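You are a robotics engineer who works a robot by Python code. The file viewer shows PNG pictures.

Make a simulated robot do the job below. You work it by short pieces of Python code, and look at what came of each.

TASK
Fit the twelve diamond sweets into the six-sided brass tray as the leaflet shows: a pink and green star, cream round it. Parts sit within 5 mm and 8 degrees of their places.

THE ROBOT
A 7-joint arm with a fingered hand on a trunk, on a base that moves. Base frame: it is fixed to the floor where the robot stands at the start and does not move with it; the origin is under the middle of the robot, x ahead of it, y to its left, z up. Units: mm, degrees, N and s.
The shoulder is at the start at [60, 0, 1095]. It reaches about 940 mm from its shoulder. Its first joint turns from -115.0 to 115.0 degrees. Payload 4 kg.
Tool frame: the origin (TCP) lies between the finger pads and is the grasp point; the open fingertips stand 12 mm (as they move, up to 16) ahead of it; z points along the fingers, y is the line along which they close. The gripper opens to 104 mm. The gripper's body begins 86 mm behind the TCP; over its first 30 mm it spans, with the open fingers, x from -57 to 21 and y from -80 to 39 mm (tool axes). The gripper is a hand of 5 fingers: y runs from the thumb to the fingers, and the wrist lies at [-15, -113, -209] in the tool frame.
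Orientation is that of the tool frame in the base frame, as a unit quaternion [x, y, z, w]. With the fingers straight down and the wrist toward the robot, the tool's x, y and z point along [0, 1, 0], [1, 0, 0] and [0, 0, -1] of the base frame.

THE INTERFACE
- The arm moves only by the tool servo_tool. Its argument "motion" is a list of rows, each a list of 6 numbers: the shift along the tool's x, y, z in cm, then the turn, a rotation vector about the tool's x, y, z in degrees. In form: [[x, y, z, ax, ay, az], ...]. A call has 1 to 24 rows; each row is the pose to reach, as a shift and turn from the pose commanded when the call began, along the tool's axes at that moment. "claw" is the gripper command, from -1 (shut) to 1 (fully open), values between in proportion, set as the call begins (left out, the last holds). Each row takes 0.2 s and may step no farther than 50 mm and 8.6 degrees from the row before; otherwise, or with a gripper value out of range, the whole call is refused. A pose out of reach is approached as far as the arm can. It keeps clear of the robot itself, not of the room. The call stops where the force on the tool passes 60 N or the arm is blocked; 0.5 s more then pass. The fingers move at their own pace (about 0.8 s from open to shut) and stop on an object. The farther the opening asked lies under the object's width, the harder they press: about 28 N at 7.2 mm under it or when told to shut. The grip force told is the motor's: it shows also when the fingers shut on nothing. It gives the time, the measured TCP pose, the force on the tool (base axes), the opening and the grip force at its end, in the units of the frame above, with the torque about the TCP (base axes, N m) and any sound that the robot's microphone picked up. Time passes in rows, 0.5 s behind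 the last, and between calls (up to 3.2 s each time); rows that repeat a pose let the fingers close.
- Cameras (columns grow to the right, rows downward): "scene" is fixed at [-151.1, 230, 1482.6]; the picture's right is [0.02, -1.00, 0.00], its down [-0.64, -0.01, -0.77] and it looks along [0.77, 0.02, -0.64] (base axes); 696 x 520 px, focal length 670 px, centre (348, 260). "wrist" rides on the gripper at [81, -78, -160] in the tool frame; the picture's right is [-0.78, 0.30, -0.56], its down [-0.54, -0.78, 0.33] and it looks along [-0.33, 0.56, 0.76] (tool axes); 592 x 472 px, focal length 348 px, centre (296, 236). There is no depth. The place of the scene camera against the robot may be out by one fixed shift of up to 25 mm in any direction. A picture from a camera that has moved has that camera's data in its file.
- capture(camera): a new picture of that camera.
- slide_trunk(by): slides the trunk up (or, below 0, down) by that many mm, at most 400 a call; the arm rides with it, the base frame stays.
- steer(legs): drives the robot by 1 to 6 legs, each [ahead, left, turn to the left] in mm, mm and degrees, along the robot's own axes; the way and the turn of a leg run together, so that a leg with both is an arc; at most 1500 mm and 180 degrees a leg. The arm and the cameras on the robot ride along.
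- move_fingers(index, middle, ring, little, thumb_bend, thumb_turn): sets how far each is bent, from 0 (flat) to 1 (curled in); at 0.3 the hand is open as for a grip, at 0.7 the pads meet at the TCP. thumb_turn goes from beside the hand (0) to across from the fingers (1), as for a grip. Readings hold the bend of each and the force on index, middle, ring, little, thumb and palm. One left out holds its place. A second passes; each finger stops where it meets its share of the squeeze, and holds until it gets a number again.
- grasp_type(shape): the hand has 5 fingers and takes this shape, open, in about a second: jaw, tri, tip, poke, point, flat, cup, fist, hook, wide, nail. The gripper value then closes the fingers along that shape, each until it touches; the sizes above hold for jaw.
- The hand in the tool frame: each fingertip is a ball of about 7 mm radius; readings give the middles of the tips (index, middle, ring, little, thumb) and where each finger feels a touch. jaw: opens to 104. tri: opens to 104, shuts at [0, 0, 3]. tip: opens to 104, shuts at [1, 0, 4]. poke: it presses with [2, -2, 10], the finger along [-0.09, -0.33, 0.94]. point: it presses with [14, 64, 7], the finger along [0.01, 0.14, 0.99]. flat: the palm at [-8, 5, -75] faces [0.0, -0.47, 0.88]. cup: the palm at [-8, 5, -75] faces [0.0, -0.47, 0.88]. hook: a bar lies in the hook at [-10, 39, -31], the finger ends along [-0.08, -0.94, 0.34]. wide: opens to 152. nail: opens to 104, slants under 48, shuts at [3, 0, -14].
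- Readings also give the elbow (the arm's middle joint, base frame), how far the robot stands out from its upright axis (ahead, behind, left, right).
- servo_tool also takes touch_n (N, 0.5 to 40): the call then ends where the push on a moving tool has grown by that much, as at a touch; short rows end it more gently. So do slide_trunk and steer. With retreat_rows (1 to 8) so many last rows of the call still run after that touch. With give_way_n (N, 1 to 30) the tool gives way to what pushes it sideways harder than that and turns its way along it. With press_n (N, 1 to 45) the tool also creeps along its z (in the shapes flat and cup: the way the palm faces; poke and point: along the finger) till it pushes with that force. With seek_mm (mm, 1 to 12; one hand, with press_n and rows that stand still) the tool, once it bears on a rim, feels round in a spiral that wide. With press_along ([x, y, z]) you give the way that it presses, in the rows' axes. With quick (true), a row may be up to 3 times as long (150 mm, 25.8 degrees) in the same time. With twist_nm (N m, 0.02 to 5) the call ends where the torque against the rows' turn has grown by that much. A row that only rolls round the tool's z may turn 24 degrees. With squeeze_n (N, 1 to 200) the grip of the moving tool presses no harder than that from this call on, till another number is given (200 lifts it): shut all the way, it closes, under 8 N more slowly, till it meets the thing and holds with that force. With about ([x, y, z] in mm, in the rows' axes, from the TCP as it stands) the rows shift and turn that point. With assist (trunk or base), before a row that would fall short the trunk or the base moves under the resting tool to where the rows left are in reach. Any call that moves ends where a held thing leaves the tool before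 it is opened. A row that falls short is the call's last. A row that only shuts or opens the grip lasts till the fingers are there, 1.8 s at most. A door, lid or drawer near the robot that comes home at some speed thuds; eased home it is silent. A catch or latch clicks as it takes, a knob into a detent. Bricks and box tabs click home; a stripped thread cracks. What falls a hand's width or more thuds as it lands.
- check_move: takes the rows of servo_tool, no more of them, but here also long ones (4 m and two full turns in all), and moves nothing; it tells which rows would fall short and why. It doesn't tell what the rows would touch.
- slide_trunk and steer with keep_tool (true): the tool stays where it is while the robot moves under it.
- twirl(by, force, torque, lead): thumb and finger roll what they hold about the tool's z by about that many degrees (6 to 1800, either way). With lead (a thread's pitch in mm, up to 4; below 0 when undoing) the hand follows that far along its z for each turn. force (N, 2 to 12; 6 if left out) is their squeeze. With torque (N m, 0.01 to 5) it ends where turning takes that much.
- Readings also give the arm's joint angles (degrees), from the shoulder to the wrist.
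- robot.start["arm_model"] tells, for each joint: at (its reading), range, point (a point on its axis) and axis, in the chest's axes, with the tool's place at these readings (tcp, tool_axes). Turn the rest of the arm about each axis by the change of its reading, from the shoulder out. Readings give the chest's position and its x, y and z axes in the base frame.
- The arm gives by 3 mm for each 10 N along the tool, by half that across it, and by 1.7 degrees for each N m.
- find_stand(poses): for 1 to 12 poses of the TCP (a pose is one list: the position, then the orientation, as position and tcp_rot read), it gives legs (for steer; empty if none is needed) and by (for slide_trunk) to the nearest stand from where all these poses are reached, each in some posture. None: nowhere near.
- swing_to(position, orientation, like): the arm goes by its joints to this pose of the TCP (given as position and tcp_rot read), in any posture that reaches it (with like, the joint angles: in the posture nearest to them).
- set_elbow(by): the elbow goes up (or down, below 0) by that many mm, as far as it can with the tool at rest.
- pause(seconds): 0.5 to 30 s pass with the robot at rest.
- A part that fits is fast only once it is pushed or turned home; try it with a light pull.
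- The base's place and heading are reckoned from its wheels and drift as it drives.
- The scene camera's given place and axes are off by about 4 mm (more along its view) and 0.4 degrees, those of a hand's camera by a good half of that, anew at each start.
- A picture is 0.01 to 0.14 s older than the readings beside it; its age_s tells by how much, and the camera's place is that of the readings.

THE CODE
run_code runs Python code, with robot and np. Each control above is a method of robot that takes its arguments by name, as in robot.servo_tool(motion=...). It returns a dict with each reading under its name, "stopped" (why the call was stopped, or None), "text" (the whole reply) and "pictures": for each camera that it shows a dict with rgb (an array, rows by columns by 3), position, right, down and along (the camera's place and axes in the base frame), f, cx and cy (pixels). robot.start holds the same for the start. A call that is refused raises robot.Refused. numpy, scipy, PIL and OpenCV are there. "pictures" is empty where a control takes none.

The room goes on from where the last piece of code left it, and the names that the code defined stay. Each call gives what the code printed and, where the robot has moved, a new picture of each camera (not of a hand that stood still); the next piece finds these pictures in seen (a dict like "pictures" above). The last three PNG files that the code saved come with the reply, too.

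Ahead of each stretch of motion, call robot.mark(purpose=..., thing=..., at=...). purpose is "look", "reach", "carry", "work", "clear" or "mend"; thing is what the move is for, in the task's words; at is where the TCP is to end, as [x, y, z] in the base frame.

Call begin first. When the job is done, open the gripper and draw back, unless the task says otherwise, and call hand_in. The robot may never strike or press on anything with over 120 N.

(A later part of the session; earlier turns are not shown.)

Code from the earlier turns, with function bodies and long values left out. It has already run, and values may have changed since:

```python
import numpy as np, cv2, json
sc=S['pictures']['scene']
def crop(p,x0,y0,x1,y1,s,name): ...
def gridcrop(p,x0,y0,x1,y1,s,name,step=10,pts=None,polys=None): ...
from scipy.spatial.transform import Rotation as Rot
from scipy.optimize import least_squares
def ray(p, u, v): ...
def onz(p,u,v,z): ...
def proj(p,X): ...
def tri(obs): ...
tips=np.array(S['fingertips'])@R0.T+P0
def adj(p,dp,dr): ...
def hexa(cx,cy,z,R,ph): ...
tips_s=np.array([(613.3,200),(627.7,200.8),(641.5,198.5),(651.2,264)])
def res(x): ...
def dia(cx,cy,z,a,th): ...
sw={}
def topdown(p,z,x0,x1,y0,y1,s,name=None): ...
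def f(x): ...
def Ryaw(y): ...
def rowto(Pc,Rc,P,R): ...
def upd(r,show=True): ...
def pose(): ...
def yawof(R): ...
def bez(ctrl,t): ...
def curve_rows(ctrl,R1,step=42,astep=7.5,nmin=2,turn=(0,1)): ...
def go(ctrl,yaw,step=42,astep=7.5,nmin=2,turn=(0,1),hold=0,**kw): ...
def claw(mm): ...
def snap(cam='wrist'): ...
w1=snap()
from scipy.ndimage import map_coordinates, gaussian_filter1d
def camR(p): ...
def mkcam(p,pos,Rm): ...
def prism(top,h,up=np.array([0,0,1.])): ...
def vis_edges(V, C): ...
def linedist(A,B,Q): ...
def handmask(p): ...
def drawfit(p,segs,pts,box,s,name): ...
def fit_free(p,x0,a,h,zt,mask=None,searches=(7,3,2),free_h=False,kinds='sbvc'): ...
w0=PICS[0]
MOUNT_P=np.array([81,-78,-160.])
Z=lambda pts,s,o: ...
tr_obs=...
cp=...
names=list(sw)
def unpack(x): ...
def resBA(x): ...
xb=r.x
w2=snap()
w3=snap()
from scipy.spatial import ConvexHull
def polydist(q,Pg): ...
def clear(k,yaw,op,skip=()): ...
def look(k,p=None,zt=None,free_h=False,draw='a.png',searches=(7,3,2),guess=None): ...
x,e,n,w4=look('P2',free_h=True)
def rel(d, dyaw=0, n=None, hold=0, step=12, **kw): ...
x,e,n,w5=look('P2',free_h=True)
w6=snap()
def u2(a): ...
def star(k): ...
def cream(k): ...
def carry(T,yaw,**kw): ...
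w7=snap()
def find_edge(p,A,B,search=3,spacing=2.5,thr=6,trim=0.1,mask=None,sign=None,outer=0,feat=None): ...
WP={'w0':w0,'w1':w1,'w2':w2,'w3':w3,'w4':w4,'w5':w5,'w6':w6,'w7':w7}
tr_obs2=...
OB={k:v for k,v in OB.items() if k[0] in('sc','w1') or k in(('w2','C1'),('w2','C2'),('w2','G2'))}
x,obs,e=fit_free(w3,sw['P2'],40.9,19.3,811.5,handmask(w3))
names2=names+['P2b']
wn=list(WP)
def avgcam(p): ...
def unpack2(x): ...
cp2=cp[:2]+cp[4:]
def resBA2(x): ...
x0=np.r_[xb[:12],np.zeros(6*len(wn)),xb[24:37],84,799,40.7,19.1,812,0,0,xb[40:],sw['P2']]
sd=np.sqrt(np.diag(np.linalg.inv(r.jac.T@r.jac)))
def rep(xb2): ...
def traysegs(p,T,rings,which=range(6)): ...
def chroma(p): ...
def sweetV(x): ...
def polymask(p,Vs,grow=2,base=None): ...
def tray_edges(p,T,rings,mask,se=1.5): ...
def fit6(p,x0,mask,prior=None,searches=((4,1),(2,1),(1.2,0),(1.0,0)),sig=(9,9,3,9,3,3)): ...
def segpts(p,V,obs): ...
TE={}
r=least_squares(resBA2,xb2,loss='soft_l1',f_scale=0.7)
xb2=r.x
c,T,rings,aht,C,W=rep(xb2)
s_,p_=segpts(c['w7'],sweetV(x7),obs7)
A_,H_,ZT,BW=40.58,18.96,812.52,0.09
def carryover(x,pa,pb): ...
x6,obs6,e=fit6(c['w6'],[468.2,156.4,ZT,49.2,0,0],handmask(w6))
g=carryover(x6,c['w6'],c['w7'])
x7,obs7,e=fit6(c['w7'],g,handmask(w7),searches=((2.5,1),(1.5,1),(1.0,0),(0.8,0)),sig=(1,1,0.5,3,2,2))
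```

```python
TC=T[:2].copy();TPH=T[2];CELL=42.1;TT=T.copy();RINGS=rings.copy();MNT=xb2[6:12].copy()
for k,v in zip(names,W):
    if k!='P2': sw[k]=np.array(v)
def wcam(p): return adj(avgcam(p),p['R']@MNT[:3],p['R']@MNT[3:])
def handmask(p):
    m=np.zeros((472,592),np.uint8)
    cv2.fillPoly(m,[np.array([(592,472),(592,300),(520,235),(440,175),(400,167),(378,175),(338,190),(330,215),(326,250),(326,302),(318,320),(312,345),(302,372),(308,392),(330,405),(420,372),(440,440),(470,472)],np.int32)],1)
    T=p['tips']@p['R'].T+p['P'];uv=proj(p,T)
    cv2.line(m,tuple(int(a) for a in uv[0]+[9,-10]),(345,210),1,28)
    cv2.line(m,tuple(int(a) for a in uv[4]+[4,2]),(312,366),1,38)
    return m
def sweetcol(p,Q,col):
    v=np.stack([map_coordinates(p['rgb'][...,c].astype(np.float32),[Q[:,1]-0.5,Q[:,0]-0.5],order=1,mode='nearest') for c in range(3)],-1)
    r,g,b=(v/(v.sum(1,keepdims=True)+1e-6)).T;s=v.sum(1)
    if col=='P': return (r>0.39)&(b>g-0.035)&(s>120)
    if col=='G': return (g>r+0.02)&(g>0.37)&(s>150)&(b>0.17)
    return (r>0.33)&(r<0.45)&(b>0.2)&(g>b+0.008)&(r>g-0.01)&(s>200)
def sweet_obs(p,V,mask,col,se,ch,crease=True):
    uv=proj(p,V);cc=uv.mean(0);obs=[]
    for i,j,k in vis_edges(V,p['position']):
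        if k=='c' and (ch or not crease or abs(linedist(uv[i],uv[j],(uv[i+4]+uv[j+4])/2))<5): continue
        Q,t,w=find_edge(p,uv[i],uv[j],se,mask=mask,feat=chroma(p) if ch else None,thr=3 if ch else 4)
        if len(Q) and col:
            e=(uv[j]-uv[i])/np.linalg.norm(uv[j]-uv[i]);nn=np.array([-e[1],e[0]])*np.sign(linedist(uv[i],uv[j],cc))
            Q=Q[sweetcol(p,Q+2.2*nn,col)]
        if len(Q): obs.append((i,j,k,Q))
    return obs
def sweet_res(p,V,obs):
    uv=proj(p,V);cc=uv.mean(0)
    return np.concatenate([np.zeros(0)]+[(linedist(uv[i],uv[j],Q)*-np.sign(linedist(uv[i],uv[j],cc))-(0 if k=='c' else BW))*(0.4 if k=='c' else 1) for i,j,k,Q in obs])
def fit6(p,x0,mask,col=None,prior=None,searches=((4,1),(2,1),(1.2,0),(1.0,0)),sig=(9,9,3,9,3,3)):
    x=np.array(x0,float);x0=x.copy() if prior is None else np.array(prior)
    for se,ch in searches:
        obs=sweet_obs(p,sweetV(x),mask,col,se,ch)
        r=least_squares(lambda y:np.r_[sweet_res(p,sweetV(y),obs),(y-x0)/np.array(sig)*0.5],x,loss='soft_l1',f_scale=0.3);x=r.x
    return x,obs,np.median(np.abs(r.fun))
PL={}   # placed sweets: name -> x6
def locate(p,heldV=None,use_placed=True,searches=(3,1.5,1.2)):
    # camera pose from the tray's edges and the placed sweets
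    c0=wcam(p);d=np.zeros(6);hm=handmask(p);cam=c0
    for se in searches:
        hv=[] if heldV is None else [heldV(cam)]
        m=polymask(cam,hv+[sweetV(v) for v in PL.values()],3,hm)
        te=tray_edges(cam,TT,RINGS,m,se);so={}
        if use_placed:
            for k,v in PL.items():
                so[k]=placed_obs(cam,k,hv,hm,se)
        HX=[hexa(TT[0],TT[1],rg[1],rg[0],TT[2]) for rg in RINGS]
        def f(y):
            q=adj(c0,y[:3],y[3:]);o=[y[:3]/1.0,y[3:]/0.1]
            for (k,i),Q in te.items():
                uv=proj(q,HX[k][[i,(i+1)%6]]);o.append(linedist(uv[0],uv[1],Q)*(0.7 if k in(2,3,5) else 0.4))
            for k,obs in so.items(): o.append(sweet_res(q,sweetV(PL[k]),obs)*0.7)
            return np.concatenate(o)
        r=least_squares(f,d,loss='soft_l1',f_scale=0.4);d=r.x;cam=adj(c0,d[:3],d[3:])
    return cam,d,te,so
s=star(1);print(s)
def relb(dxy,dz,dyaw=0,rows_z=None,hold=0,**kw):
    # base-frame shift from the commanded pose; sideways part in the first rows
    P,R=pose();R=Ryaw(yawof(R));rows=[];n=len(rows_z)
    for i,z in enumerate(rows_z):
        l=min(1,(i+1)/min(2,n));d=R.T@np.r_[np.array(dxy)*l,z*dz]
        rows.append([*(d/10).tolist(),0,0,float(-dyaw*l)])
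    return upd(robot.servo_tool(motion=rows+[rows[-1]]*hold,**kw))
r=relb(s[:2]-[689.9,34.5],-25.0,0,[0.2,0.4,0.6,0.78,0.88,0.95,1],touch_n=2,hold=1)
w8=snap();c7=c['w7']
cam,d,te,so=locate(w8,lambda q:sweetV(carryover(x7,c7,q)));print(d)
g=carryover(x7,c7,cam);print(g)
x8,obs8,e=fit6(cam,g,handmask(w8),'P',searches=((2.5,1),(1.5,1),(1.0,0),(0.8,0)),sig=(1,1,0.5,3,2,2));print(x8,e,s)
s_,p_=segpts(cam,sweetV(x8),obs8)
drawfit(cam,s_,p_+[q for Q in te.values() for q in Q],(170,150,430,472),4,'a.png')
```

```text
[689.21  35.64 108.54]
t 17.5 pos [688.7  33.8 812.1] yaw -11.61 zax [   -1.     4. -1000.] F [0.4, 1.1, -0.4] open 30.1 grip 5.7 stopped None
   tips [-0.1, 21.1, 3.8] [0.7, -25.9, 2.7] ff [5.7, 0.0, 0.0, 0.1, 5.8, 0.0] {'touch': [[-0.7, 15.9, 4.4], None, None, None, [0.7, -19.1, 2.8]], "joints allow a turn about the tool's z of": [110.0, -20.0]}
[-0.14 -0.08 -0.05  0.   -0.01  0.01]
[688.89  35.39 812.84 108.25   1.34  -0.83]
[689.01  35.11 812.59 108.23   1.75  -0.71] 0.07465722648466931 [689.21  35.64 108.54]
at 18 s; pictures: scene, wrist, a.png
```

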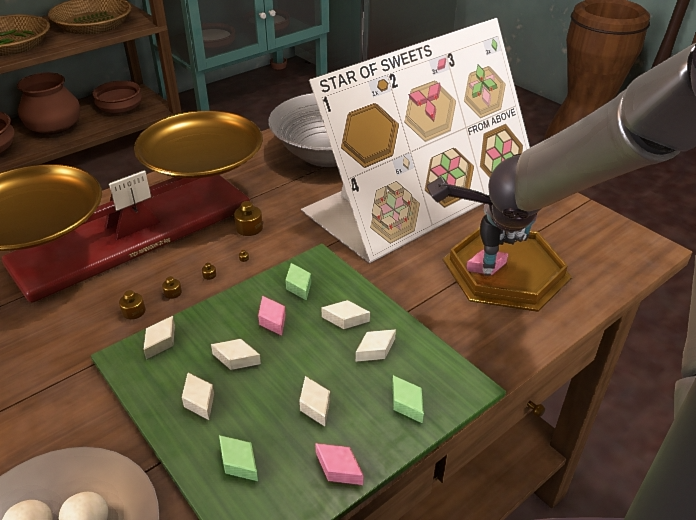

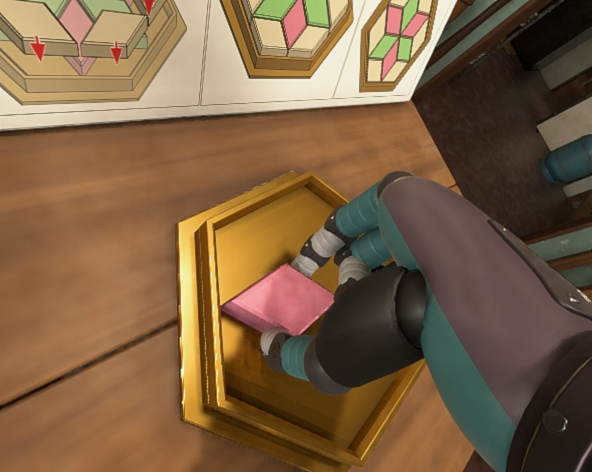

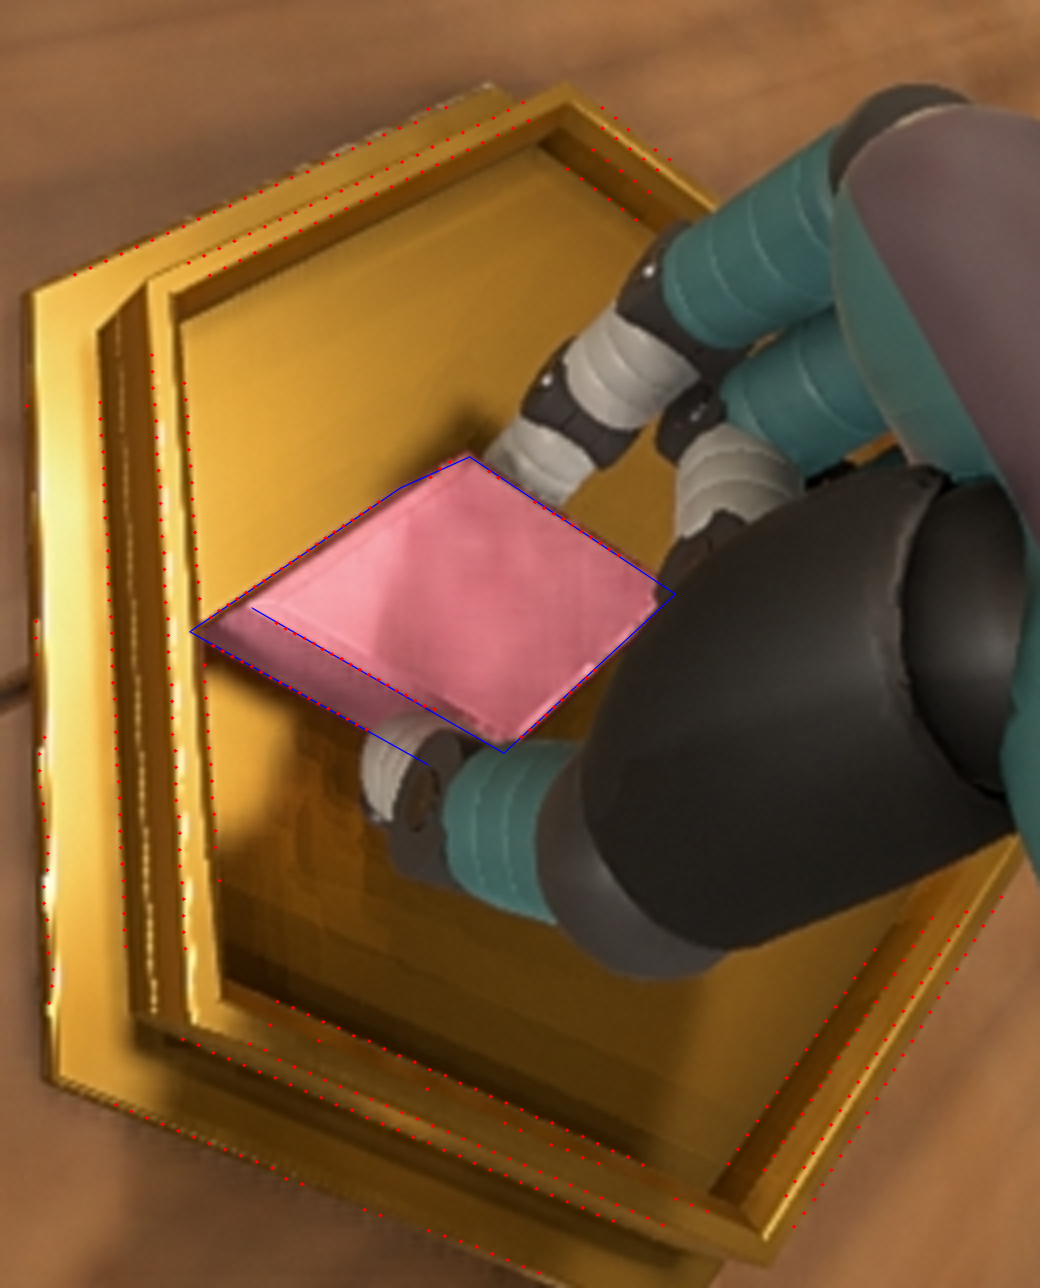

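```python
ZF=RINGS[3,1]+H_
robot.mark(purpose='clear',thing='pink diamond sweet',at=[689,34,850])
r=upd(robot.servo_tool(motion=[[0]*6],claw=claw(50)))
w9=snap()
cam,d,te,so=locate(w9,lambda q:sweetV(x8));print(d)
g=np.r_[x8[:2],ZF,x8[3],0,0]
x9,obs9,e=fit6(cam,g,handmask(w9),'P',searches=((3,1),(1.5,1),(1.0,0),(0.8,0)),sig=(3,3,0.01,3,0.01,0.01));print(x9,e,s)
x9b,_,e=fit6(cam,x9,handmask(w9),'P',searches=((1.0,0),(0.8,0)),sig=(3,3,3,3,3,3));print(x9b,e)
drawfit(cam,*segpts(cam,sweetV(x9),obs9),(205,245,345,355),8,'a.png')
```

```text
t 19.2 pos [688.7  33.7 812.2] yaw -11.61 zax [   -1.     4. -1000.] F [-0.5, 0.1, 0.6] open 49.9 grip 0.1 stopped None
   tips [-0.3, 31.8, 3.7] [0.2, -33.3, 3.3] ff [0.0, 0.0, 0.0, 0.0, 0.0, 0.0] {'mean force': [-0.04, -0.11, -0.12], "joints allow a turn about the tool's z of": [110.0, -20.0]}
[-0.14 -0.08 -0.06  0.01 -0.01  0.02]
[688.67  34.11 813.   107.47   0.     0.  ] 0.07322492427164852 [689.21  35.64 108.54]
[688.67  33.63 812.67 107.8    1.42  -0.35] 0.07080727846631493
at 19 s; pictures: scene, wrist, a.png
```

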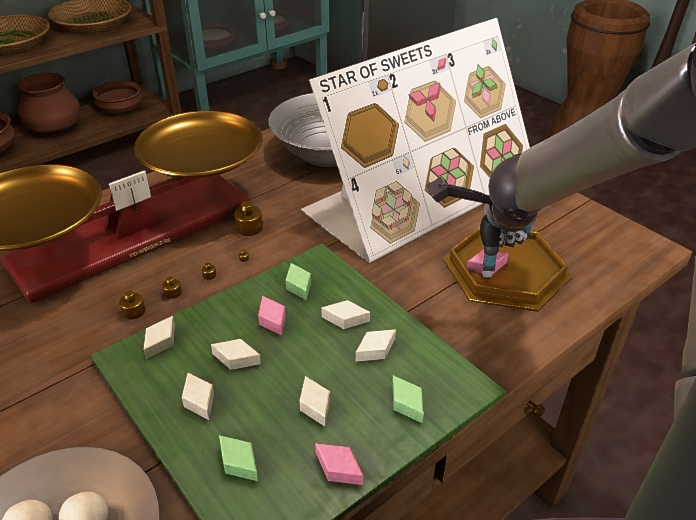

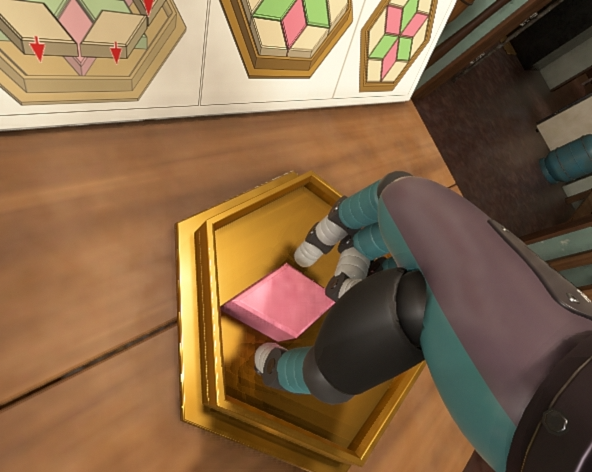

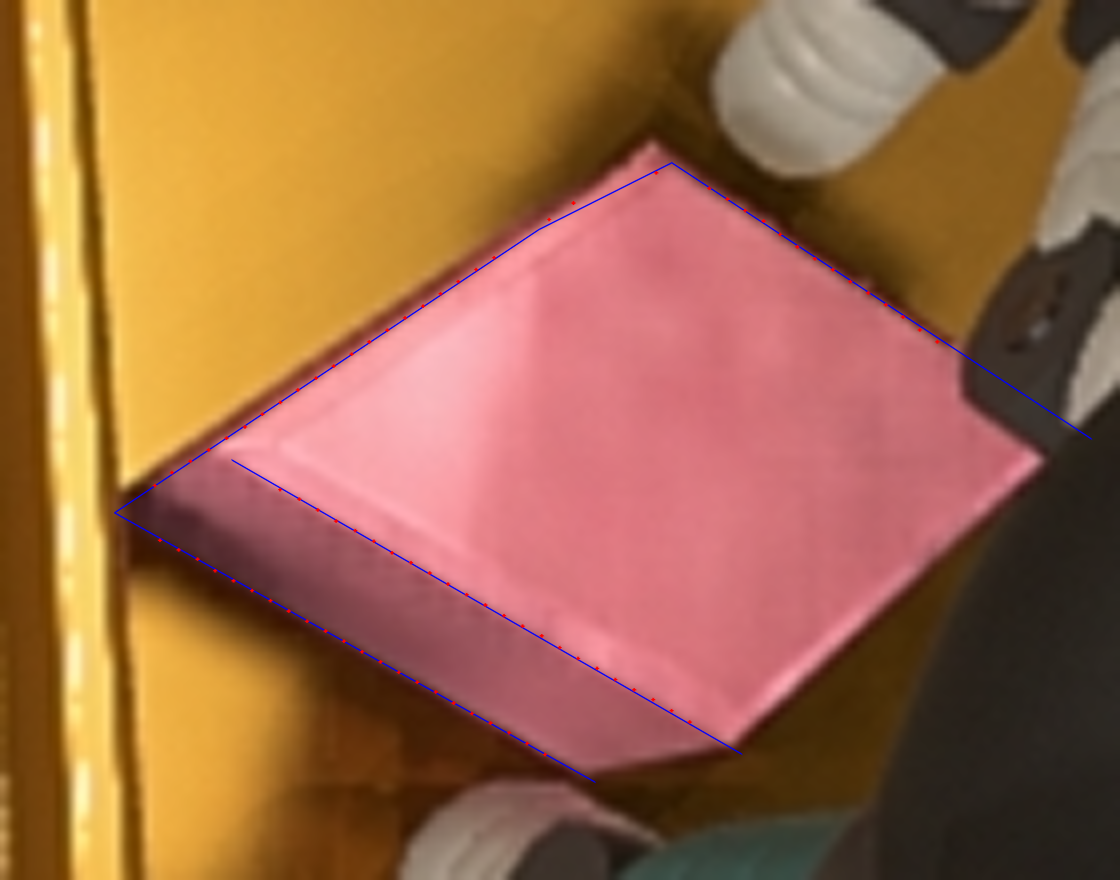

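```python
def sweet_obs(p,V,mask,col,se,ch,crease=True):
    uv=proj(p,V);cc=uv.mean(0);obs=[]
    wid=lambda i,j:abs(linedist(uv[i%4],uv[j%4],(uv[i%4+4]+uv[j%4+4])/2))
    for i,j,k in vis_edges(V,p['position']):
        narrow=k in'bc' and wid(i,j)<5
        if k=='c' and (ch or not crease or narrow): continue
        if k=='b' and narrow and wid(i,j)>0.8 and (se>1.05 or wid(i,j)<2): continue
        if k=='v' and se>2.2: continue
        Q,t,w=find_edge(p,uv[i],uv[j],se,mask=mask,feat=chroma(p) if ch else None,thr=3 if ch else 4)
        if len(Q) and col and not narrow:
            e=(uv[j]-uv[i])/np.linalg.norm(uv[j]-uv[i]);nn=np.array([-e[1],e[0]])*np.sign(linedist(uv[i],uv[j],cc))
            Q=Q[sweetcol(p,Q+2.2*nn,col)]
        if len(Q): obs.append((i,j,k,Q))
    return obs
SE=((4,0),(2.5,0),(1.5,0),(1.0,0),(0.8,0))
x9,obs9,e=fit6(cam,g,handmask(w9),'P',searches=SE,sig=(3,3,0.01,3,0.01,0.01));print(x9,e,s)
x9b,_,e=fit6(cam,x9,handmask(w9),'P',searches=((1.0,0),(0.8,0)),sig=(3,3,3,3,3,3));print(x9b,e)
drawfit(cam,*segpts(cam,sweetV(x9),obs9),(205,245,345,355),8,'a.png')
cam8,_,_,_=locate(w8,lambda q:sweetV(x8))
x8,obs8,e=fit6(cam8,x8,handmask(w8),'P',searches=SE[1:],sig=(1,1,1,3,2,2));print(x8,e)
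drawfit(cam8,*segpts(cam8,sweetV(x8),obs8),(205,245,345,355),8,'b.png')
```

```text
[688.96  35.44 813.   107.43   0.    -0.  ] 0.10204150862861865 [689.21  35.64 108.54]
[689.01  34.98 812.65 108.01   1.71  -0.29] 0.07314863859681703
[689.48  34.37 811.28 107.91  -0.2   -0.05] 0.05191883600768743
at 19 s; pictures: a.png, b.png
```

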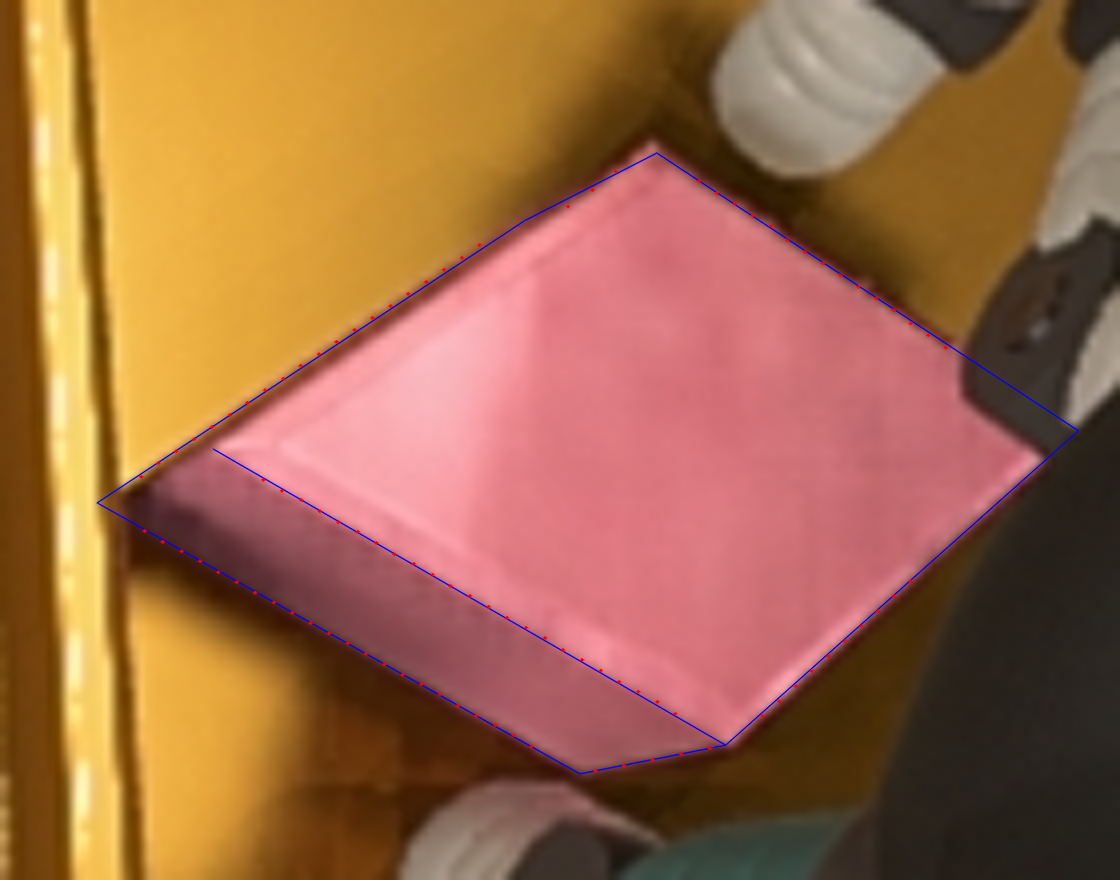

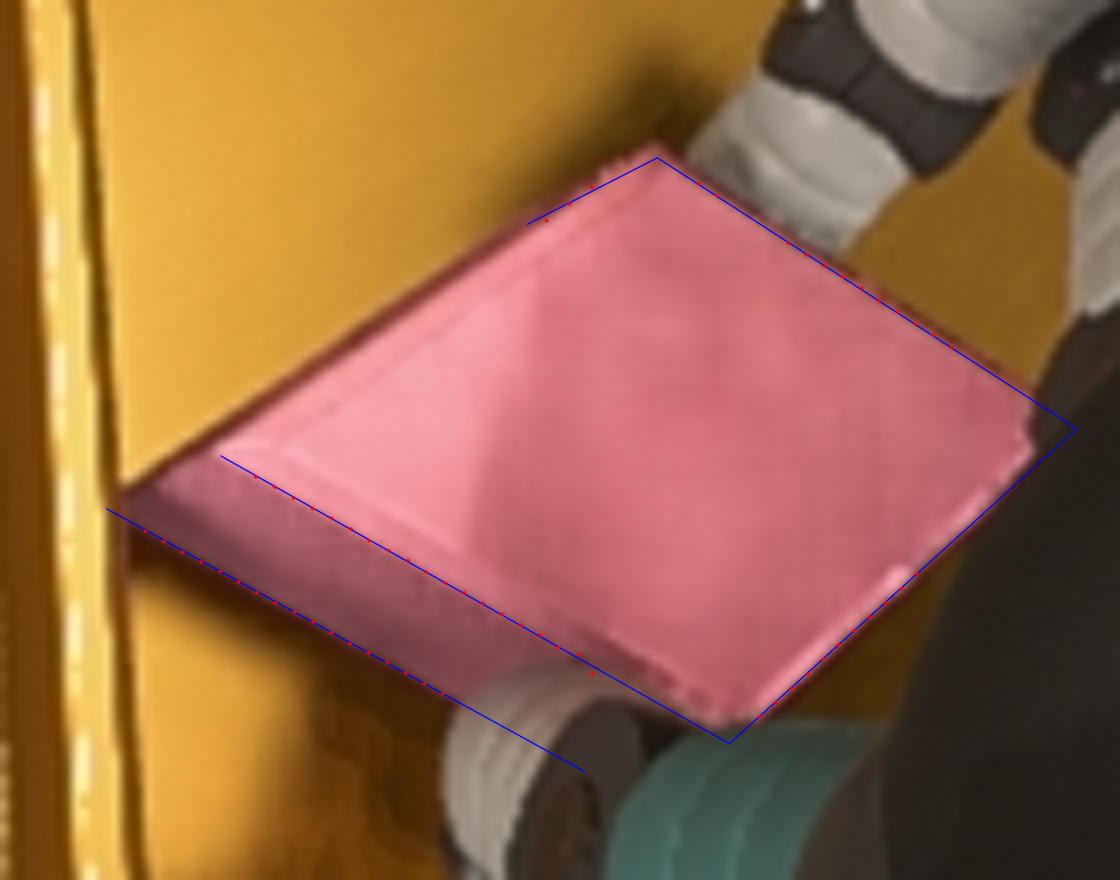

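```python
ZF=813.4
PL['P2']=np.array([689.0,35.6,ZF,107.6,0,0]);del sw['P2']
def go(ctrl,yaw,step=42,astep=7.5,nmin=2,turn=(0,1),hold=0,**kw):
    rows=curve_rows(ctrl,Ryaw(yaw),step,astep,nmin,turn)
    t=robot.check_move(motion=rows)['text']
    if not t.startswith('every row is in reach'): raise RuntimeError(t)
    rows=rows+[rows[-1]]*min(hold,24-len(rows))
    r=upd(robot.servo_tool(motion=rows,**kw));print('   joints',r['joint angles'],'rows',len(rows));return r
NAME={'P':'pink diamond sweet','G':'green diamond sweet','C':'cream diamond sweet'}
def wrap(a,m=180): return (a+m/2)%m-m/2
def pickyaw(k,s,near): return near+wrap(sw[k][2]+60*s-near)
def tohover(k,s,near,**kw):
    yaw=pickyaw(k,s,near);P,R=pose();Tg=np.r_[sw[k][:2],838.]
    print(k,'yaw %.1f'%yaw,'clear',clear(k,yaw,50))
    robot.mark(purpose='reach',thing=NAME[k[0]],at=[float(Tg[0]),float(Tg[1]),813.0])
    return go([P+[0,0,40],P+[0,0,85],Tg+[0,0,45],Tg],yaw,turn=(0.12,0.92),hold=1,**kw)
def lookfree(k,draw='a.png',guess=None,p=None):
    p=p or snap();cam=wcam(p);v=sw[k] if guess is None else guess
    x,obs,e=fit6(cam,[v[0],v[1],ZT,v[2],0,0],handmask(p),k[0],searches=((7,1),(4,1),(2,0),(1.2,0),(1.0,0),(0.8,0)),sig=(30,30,0.05,30,0.01,0.01))
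    s_,p_=segpts(cam,sweetV(x),obs);cc=proj(cam,x[:3])[0]
    drawfit(cam,s_,p_,(cc[0]-80,cc[1]-65,cc[0]+80,cc[1]+65),5,draw)
    Pe=cam['position']-p['R']@(MOUNT_P+MNT[:3])
    print(k,'fit',x[:4],'err %.2f n %d'%(e,len(p_)),'moved',x[:2]-v[:2],'TCP',Pe,'in tool',p['R'].T@(x[:3]-Pe))
    return x,e,len(p_),cam,Pe
r=tohover('P3',-1,0)
x,e,n,cam,Pe=lookfree('P3')
```

```text
P3 yaw -6.4 clear [(np.float64(28.6), 'C6'), (np.float64(82.1), 'G3')]
t 22.6 pos [320.3 256.8 837.8] yaw -6.32 zax [    1.    -1. -1000.] F [0.2, -0.6, -0.3] open 49.9 grip 0.1 stopped None
   tips [-0.3, 31.8, 3.7] [0.2, -33.3, 3.3] ff [0.0, 0.0, 0.0, 0.0, 0.0, 0.0] {"joints allow a turn about the tool's z of": [180.0, -310.0]}
   joints [-22.9, 43.5, 41.5, 130.1, -100.7, 58.5, 149.8] rows 15
P3 fit [319.86 256.87 812.51  52.99] err 0.18 n 93 moved [-0.21 -0.28] TCP [320.66 256.63 837.81] in tool [ 0.19 -0.85 25.31]
at 23 s; pictures: scene, wrist, a.png
```

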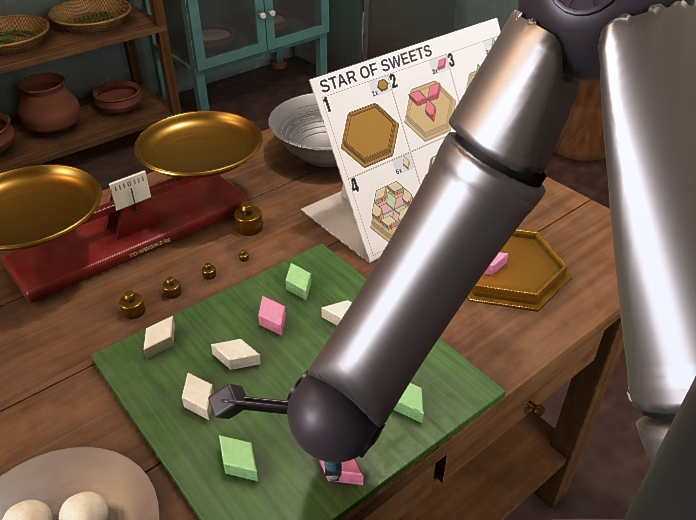

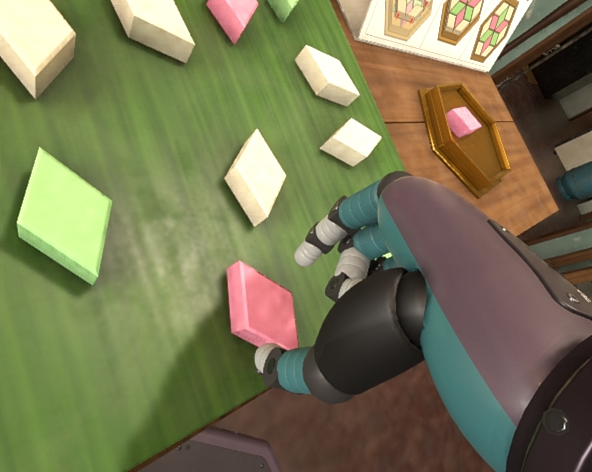

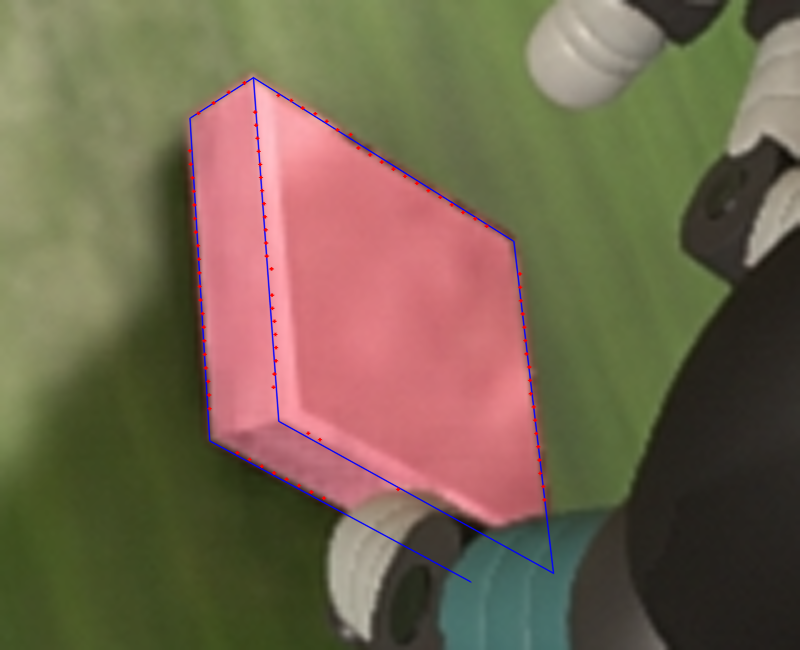

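```python
GZ=0.5   # sweet's top in the tool frame when gripped
HELD={}
def pick(k,s,x,Pe):
    P,R=pose();yaw=yawof(R);dy=wrap(x[3]+60*s-yaw);R1=Ryaw(yaw+dy)
    tgt=x[:3]-R1@np.array([0.2,-0.6,GZ])
    d=tgt-Pe;print('descent',d,'dyaw %.1f'%dy)
    r=relb(d[:2],d[2],dy,[0.2,0.4,0.6,0.8,1],touch_n=3)
    if r['stopped']: print('STOPPED');return None
    x2,e,n,cam,Pe2=lookfree(k,guess=x[[0,1,3]])
    off=pose()[1].T@(x2[:3]-Pe2)
    if n<50 or e>0.35 or np.abs(off[:2]).max()>3 or abs(wrap(x2[3]-x[3]))>3: print('NOT AS EXPECTED');return None
    r=upd(robot.servo_tool(motion=[[0]*6],claw=-1,squeeze_n=6))
    p=snap();cam=wcam(p)
    x3,obs,e=fit6(cam,x2,handmask(p),k[0],searches=SE,sig=(3,3,0.05,3,0.01,0.01))
    Pe=cam['position']-p['R']@(MOUNT_P+MNT[:3])
    print('gripped',x3,'err %.2f'%e,'in tool',p['R'].T@(x3[:3]-Pe),'rel yaw %.2f'%wrap(x3[3]+60*s-yawof(p['R'])))
    x4,_,e=fit6(cam,x3,handmask(p),k[0],searches=SE[-2:],sig=(3,3,3,3,3,3));print('   free fit',x4)
    drawfit(cam,*segpts(cam,sweetV(x3),obs),(205,235,355,365),6,'a.png')
    HELD.update(k=k,s=s,x=x3,cam=cam,off=p['R'].T@(x3[:3]-Pe),dth=x3[3]-yawof(p['R']))
    return x3
x3=pick('P3',-1,x,Pe)
```

```text
descent [ -0.22  -0.03 -24.81] dyaw -0.7
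t 24.1 pos [319.6 256.1 812.8] yaw -7.22 zax [   -3.    -5. -1000.] F [-0.6, 0.4, -0.2] open 49.9 grip 0.0 stopped None
   tips [-0.3, 31.8, 3.7] [0.2, -33.3, 3.3] ff [0.1, 0.0, 0.0, 0.0, 0.1, 0.0] {"joints allow a turn about the tool's z of": [180.0, -310.0]}
P3 fit [319.79 256.77 812.5   53.91] err 0.14 n 111 moved [-0.08 -0.11] TCP [320.1  255.78 812.54] in tool [ 0.94 -0.43  0.04]
t 25.6 pos [319.5 256.2 812.7] yaw -7.22 zax [   -3.    -5. -1000.] F [-0.6, 0.9, -0.1] open 30.2 grip 5.4 stopped None
   tips [0.1, 21.6, 3.9] [0.1, -23.9, 3.0] ff [5.4, 0.0, 0.0, 0.0, 5.4, 0.0] {'mean force': [-0.09, 0.06, -0.05], 'touch': [[-0.3, 17.4, 4.0], None, None, None, [0.0, -19.1, 2.8]], "joints allow a turn about the tool's z of": [180.0, -310.0]}
gripped [319.24 256.79 812.49  52.94   0.     0.  ] err 0.17 in tool [ 0.85 -0.87 -0.05] rel yaw 0.15
   free fit [320.42 256.19 810.97  52.71  -0.34   1.48]
at 26 s; pictures: scene, wrist, a.png
```

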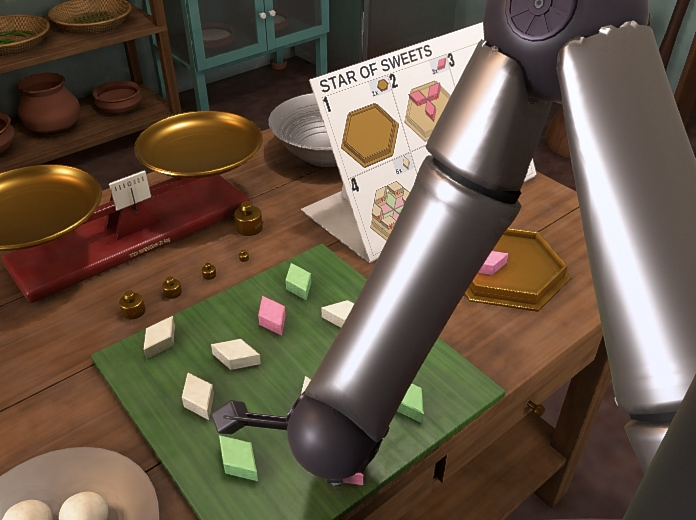

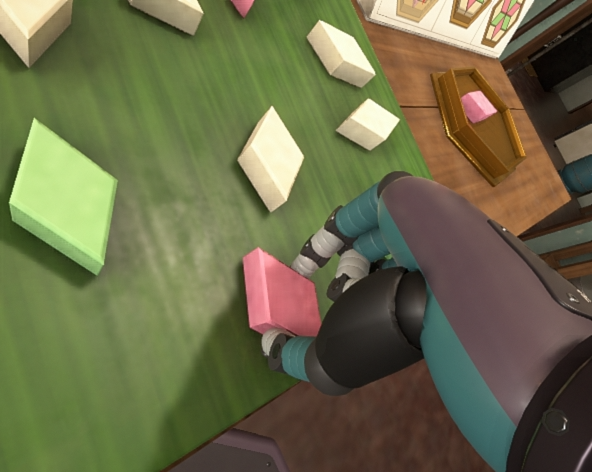

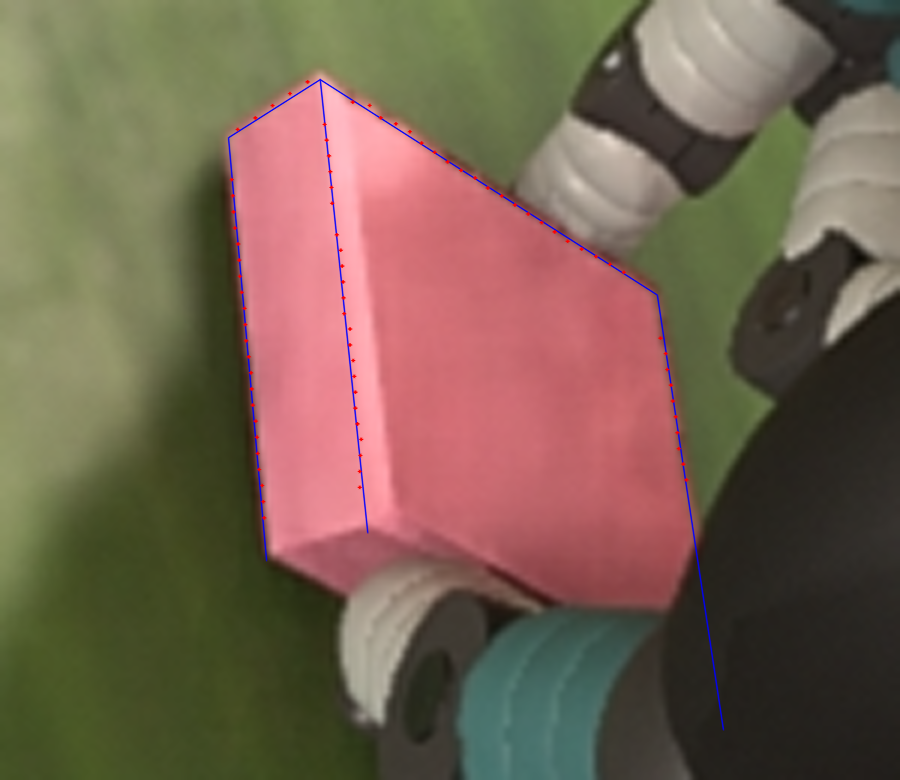

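```python
def vis_mask(cam,k,others):
    # pixels where sweet k may be hidden by nearer things
    v=PL[k];dk=np.linalg.norm(v[:3]-cam['position'])
    return [sweetV(w) for j,w in PL.items() if j!=k and np.linalg.norm(w[:2]-cam['position'][:2])<np.linalg.norm(v[:2]-cam['position'][:2])]
def ray_hidden(C,X,Vs):
    # is the segment from X to the camera C blocked by any of the convex solids?
    hid=np.zeros(len(X),bool)
    for V in Vs:
        eq=ConvexHull(V).equations;a=X@eq[:,:3].T+eq[:,3]-0.7;b=(C-X)@eq[:,:3].T
        with np.errstate(divide='ignore',invalid='ignore'): t=-a/b
        t0=np.where(b<0,t,-np.inf).max(1);t1=np.where(b>0,t,np.inf).min(1)
        hid|=(np.maximum(t0,0)<np.minimum(t1,1))
    return hid
def wall_solids():
    o=hexa(*TT[:2],RINGS[0,1],RINGS[0,0],TT[2]);i1=hexa(*TT[:2],RINGS[4,1],RINGS[4,0],TT[2]);i2=hexa(*TT[:2],RINGS[5,1],RINGS[5,0],TT[2]);b=hexa(*TT[:2],785,RINGS[0,0],TT[2]);i3=hexa(*TT[:2],785,RINGS[5,0],TT[2])
    return [np.vstack([H[[i,(i+1)%6]] for H in(o,i1,i2,b,i3)]) for i in range(6)]
def filt_hidden(cam,V,obs,Vs):
    uv=proj(cam,V);out=[]
    for i,j,k,Q in obs:
        t=np.clip((Q-uv[i])@(uv[j]-uv[i])/np.sum((uv[j]-uv[i])**2),0,1);X=V[i]+t[:,None]*(V[j]-V[i])
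        Q=Q[~ray_hidden(cam['position'],X,Vs)]
        if len(Q): out.append((i,j,k,Q))
    return out
def placed_obs(cam,k,hv,hm,se,x=None,ch=0):
    V=sweetV(PL[k] if x is None else x)
    obs=sweet_obs(cam,V,polymask(cam,hv,3,hm) if len(hv) else hm,k[0],se,ch)
    return filt_hidden(cam,V,obs,[sweetV(w) for j,w in PL.items() if j!=k]+wall_solids())
def refit_placed(cam,k,hv,hm,searches=(2,1.2,0.9),sig=1.0):
    x=PL[k].copy();x0=x.copy()
    for se in searches:
        obs=placed_obs(cam,k,hv,hm,se,x)
        mk=lambda y:np.array([y[0],y[1],x0[2],y[2],0,0])
        r=least_squares(lambda y:np.r_[sweet_res(cam,sweetV(mk(y)),obs),(y-x0[[0,1,3]])/np.array([sig,sig,2*sig])*0.5],x[[0,1,3]],loss='soft_l1',f_scale=0.3);x=mk(r.x)
    return x,obs
def look_place(slot,draw='a.png',p=None,zoom=4,held=True):
    p=p or snap();hx=lambda q:carryover(HELD['x'],HELD['cam'],q)
    cam,d,te,so=locate(p,lambda q:sweetV(hx(q)),use_placed=False);hm=handmask(p);g=hx(cam)
    x,obs,e=fit6(cam,g,hm,HELD['k'][0],searches=((3,0),(2,0),(1.2,0),(1.0,0),(0.8,0)),sig=(1,1,0.1,3,0.4,0.4))
    s_,p_=segpts(cam,sweetV(x),obs)
    print('cam corr',d,'ntray',sum(len(Q) for Q in te.values()));print('held pred',g,'\nheld fit ',x,'err %.2f n %d'%(e,len(p_)))
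    xf,_,_=fit6(cam,x,hm,HELD['k'][0],searches=SE[-2:],sig=(3,3,3,3,3,3));print('held free',xf)
    print('to slot',slot[:2]-x[:2],'dyaw %.2f'%wrap(slot[2]-x[3]),'drop %.1f'%(x[2]-ZF))
    for k in PL:
        y,ob=refit_placed(cam,k,[sweetV(x)],hm);a,b=segpts(cam,sweetV(y),ob);s_+=a;p_+=b
        print('  ',k,'seen',y[[0,1,3]],'diff',(y-PL[k])[[0,1,3]],'n',len(b),'edges',len(ob))
    drawfit(cam,s_,p_+[q for Q in te.values() for q in Q],(120,150,420,472),zoom,draw)
    return x,cam,p
def tocarry(slot,near,z=840):
    yaw=near+wrap(slot[2]-HELD['dth']-near);Tg=np.r_[slot[:2],0]-Ryaw(yaw)@HELD['off'];Tg[2]=z
    robot.mark(purpose='carry',thing=NAME[HELD['k'][0]],at=[float(Tg[0]),float(Tg[1]),814.0 if HELD['k'][0]=='P' else 826.0])
    sw.pop(HELD['k'],None)
    return carry(Tg,yaw)
slot=star(3);print(slot)
r=tocarry(slot,-11.5)
xh,cam,p=look_place(slot)
```

```text
[676.66 -26.25 228.54]
t 29.6 pos [677.3 -24.5 840.8] yaw -11.36 zax [    6.     2. -1000.] F [-0.1, -0.3, -0.4] open 30.3 grip 5.8 stopped None
   tips [0.1, 21.6, 3.9] [0.1, -23.9, 3.0] ff [5.8, 0.0, 0.0, 0.0, 5.8, 0.0] {'touch': [[0.1, 16.5, 3.3], None, None, None, [0.3, -19.1, 3.7]], "joints allow a turn about the tool's z of": [130.0, -10.0]}
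   joints [17.8, 53.3, 22.8, 88.3, -86.6, 18.8, 81.2] rows 15
cam corr [ 0.62  0.39 -0.67  0.05 -0.    0.02] ntray 478
held pred [676.78 -23.65 840.49  48.84   0.28  -0.52] 
held fit  [677.06 -23.77 840.5   49.49   0.04  -0.46] err 0.16 n 82
held free [677.06 -23.46 840.94  48.35  -0.79   1.47]
to slot [-0.4  -2.47] dyaw -0.96 drop 27.1
   P2 seen [689.    35.87 107.92] diff [-0.    0.27  0.32] n 75 edges 6
at 30 s; pictures: scene, wrist, a.png
```

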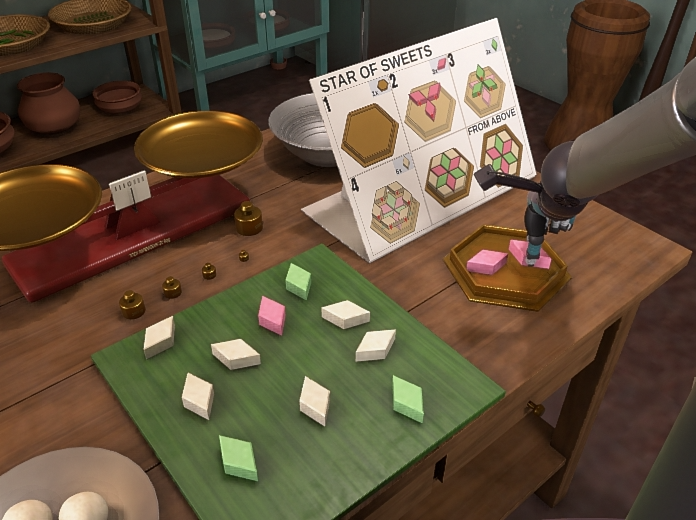

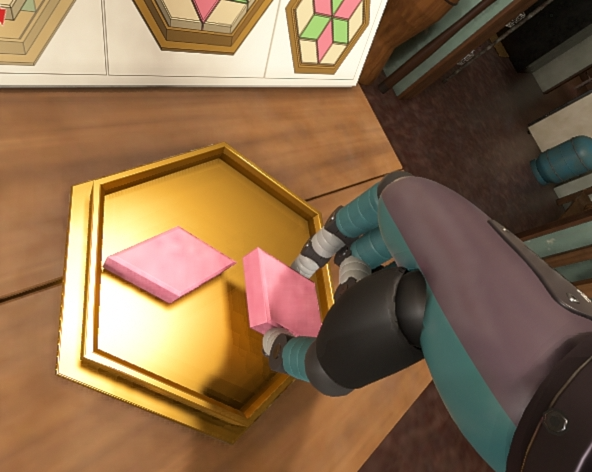

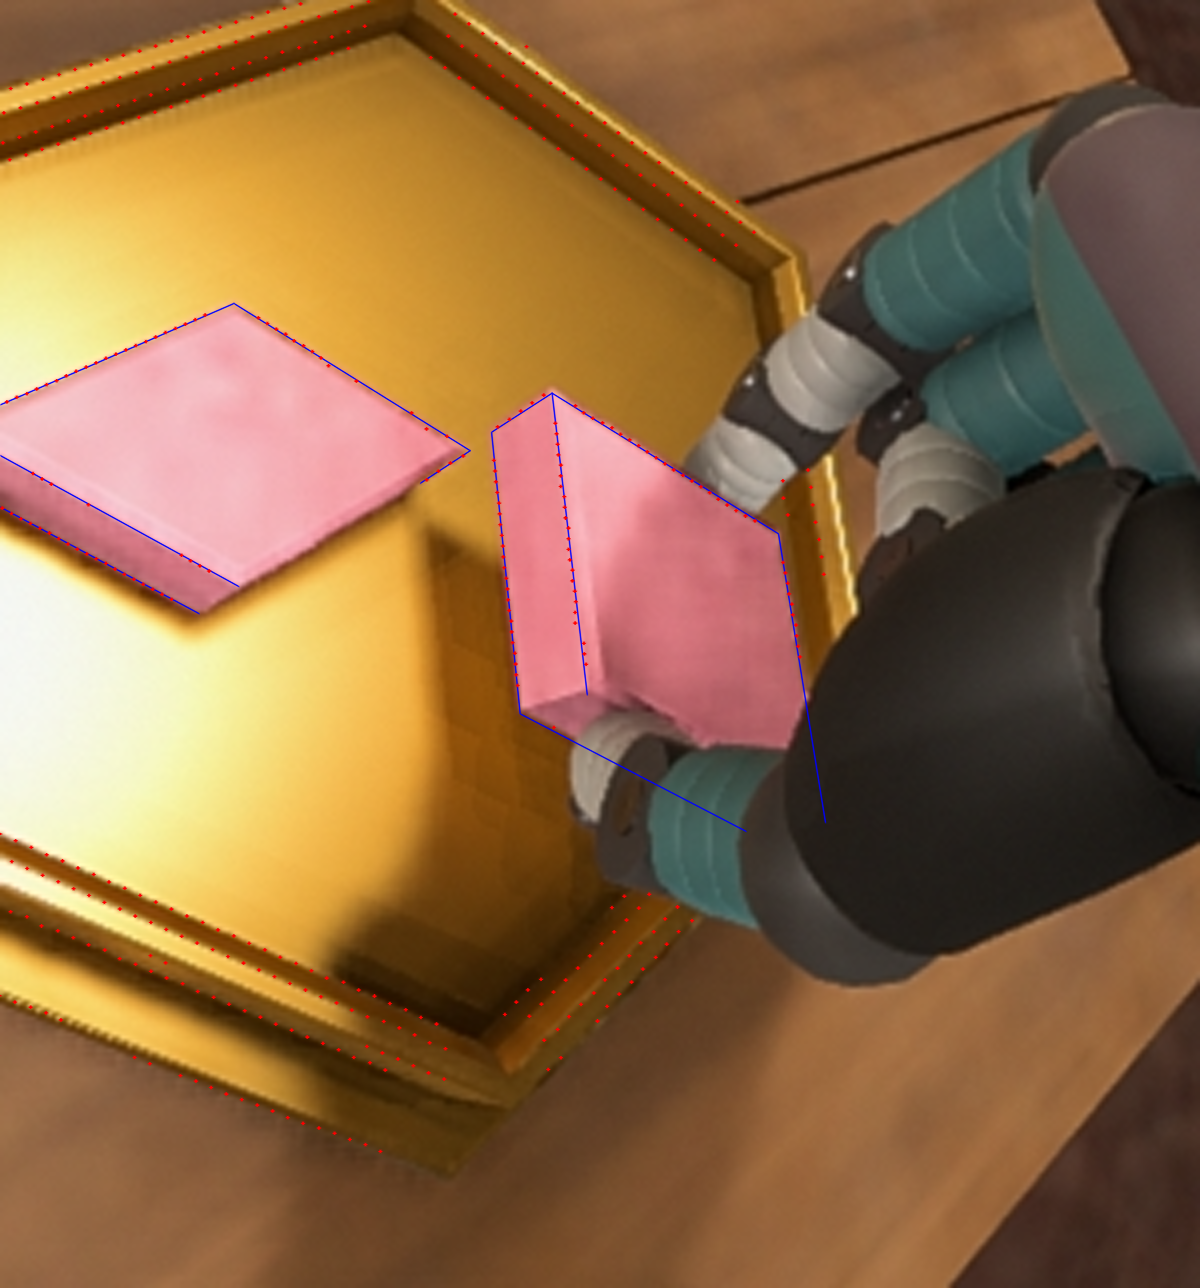

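```python
PL['P2']=np.array([689.0,35.75,ZF,107.8,0,0])
r=relb(slot[:2]-xh[:2],-26.6,-0.6,[0.2,0.4,0.6,0.78,0.88,0.95,1],touch_n=2,hold=1)
xh,cam,p=look_place(slot)
```

```text
t 31.4 pos [678.3 -28.5 813. ] yaw -11.93 zax [    4.     1. -1000.] F [0.1, -0.4, -1.2] open 30.3 grip 5.8 stopped None
   tips [0.1, 21.6, 3.9] [0.1, -23.9, 3.0] ff [5.7, 0.0, 0.1, 0.1, 5.8, 0.0] {'touch': [[0.0, 16.8, 3.7], None, None, None, [0.4, -18.5, 3.2]], "joints allow a turn about the tool's z of": [120.0, -10.0]}
cam corr [ 0.17  0.98  0.4  -0.01  0.01  0.02] ntray 506
held pred [677.84 -26.52 814.36  48.38   0.3   -0.44] 
held fit  [678.75 -26.61 814.35  50.17   0.2   -0.48] err 0.12 n 80
held free [679.1  -26.82 813.82  49.98  -0.1    0.03]
to slot [-2.08  0.36] dyaw -1.63 drop 0.9
   P2 seen [688.95  35.84 107.62] diff [-0.05  0.09 -0.18] n 86 edges 5
at 31 s; pictures: scene, wrist, a.png
```

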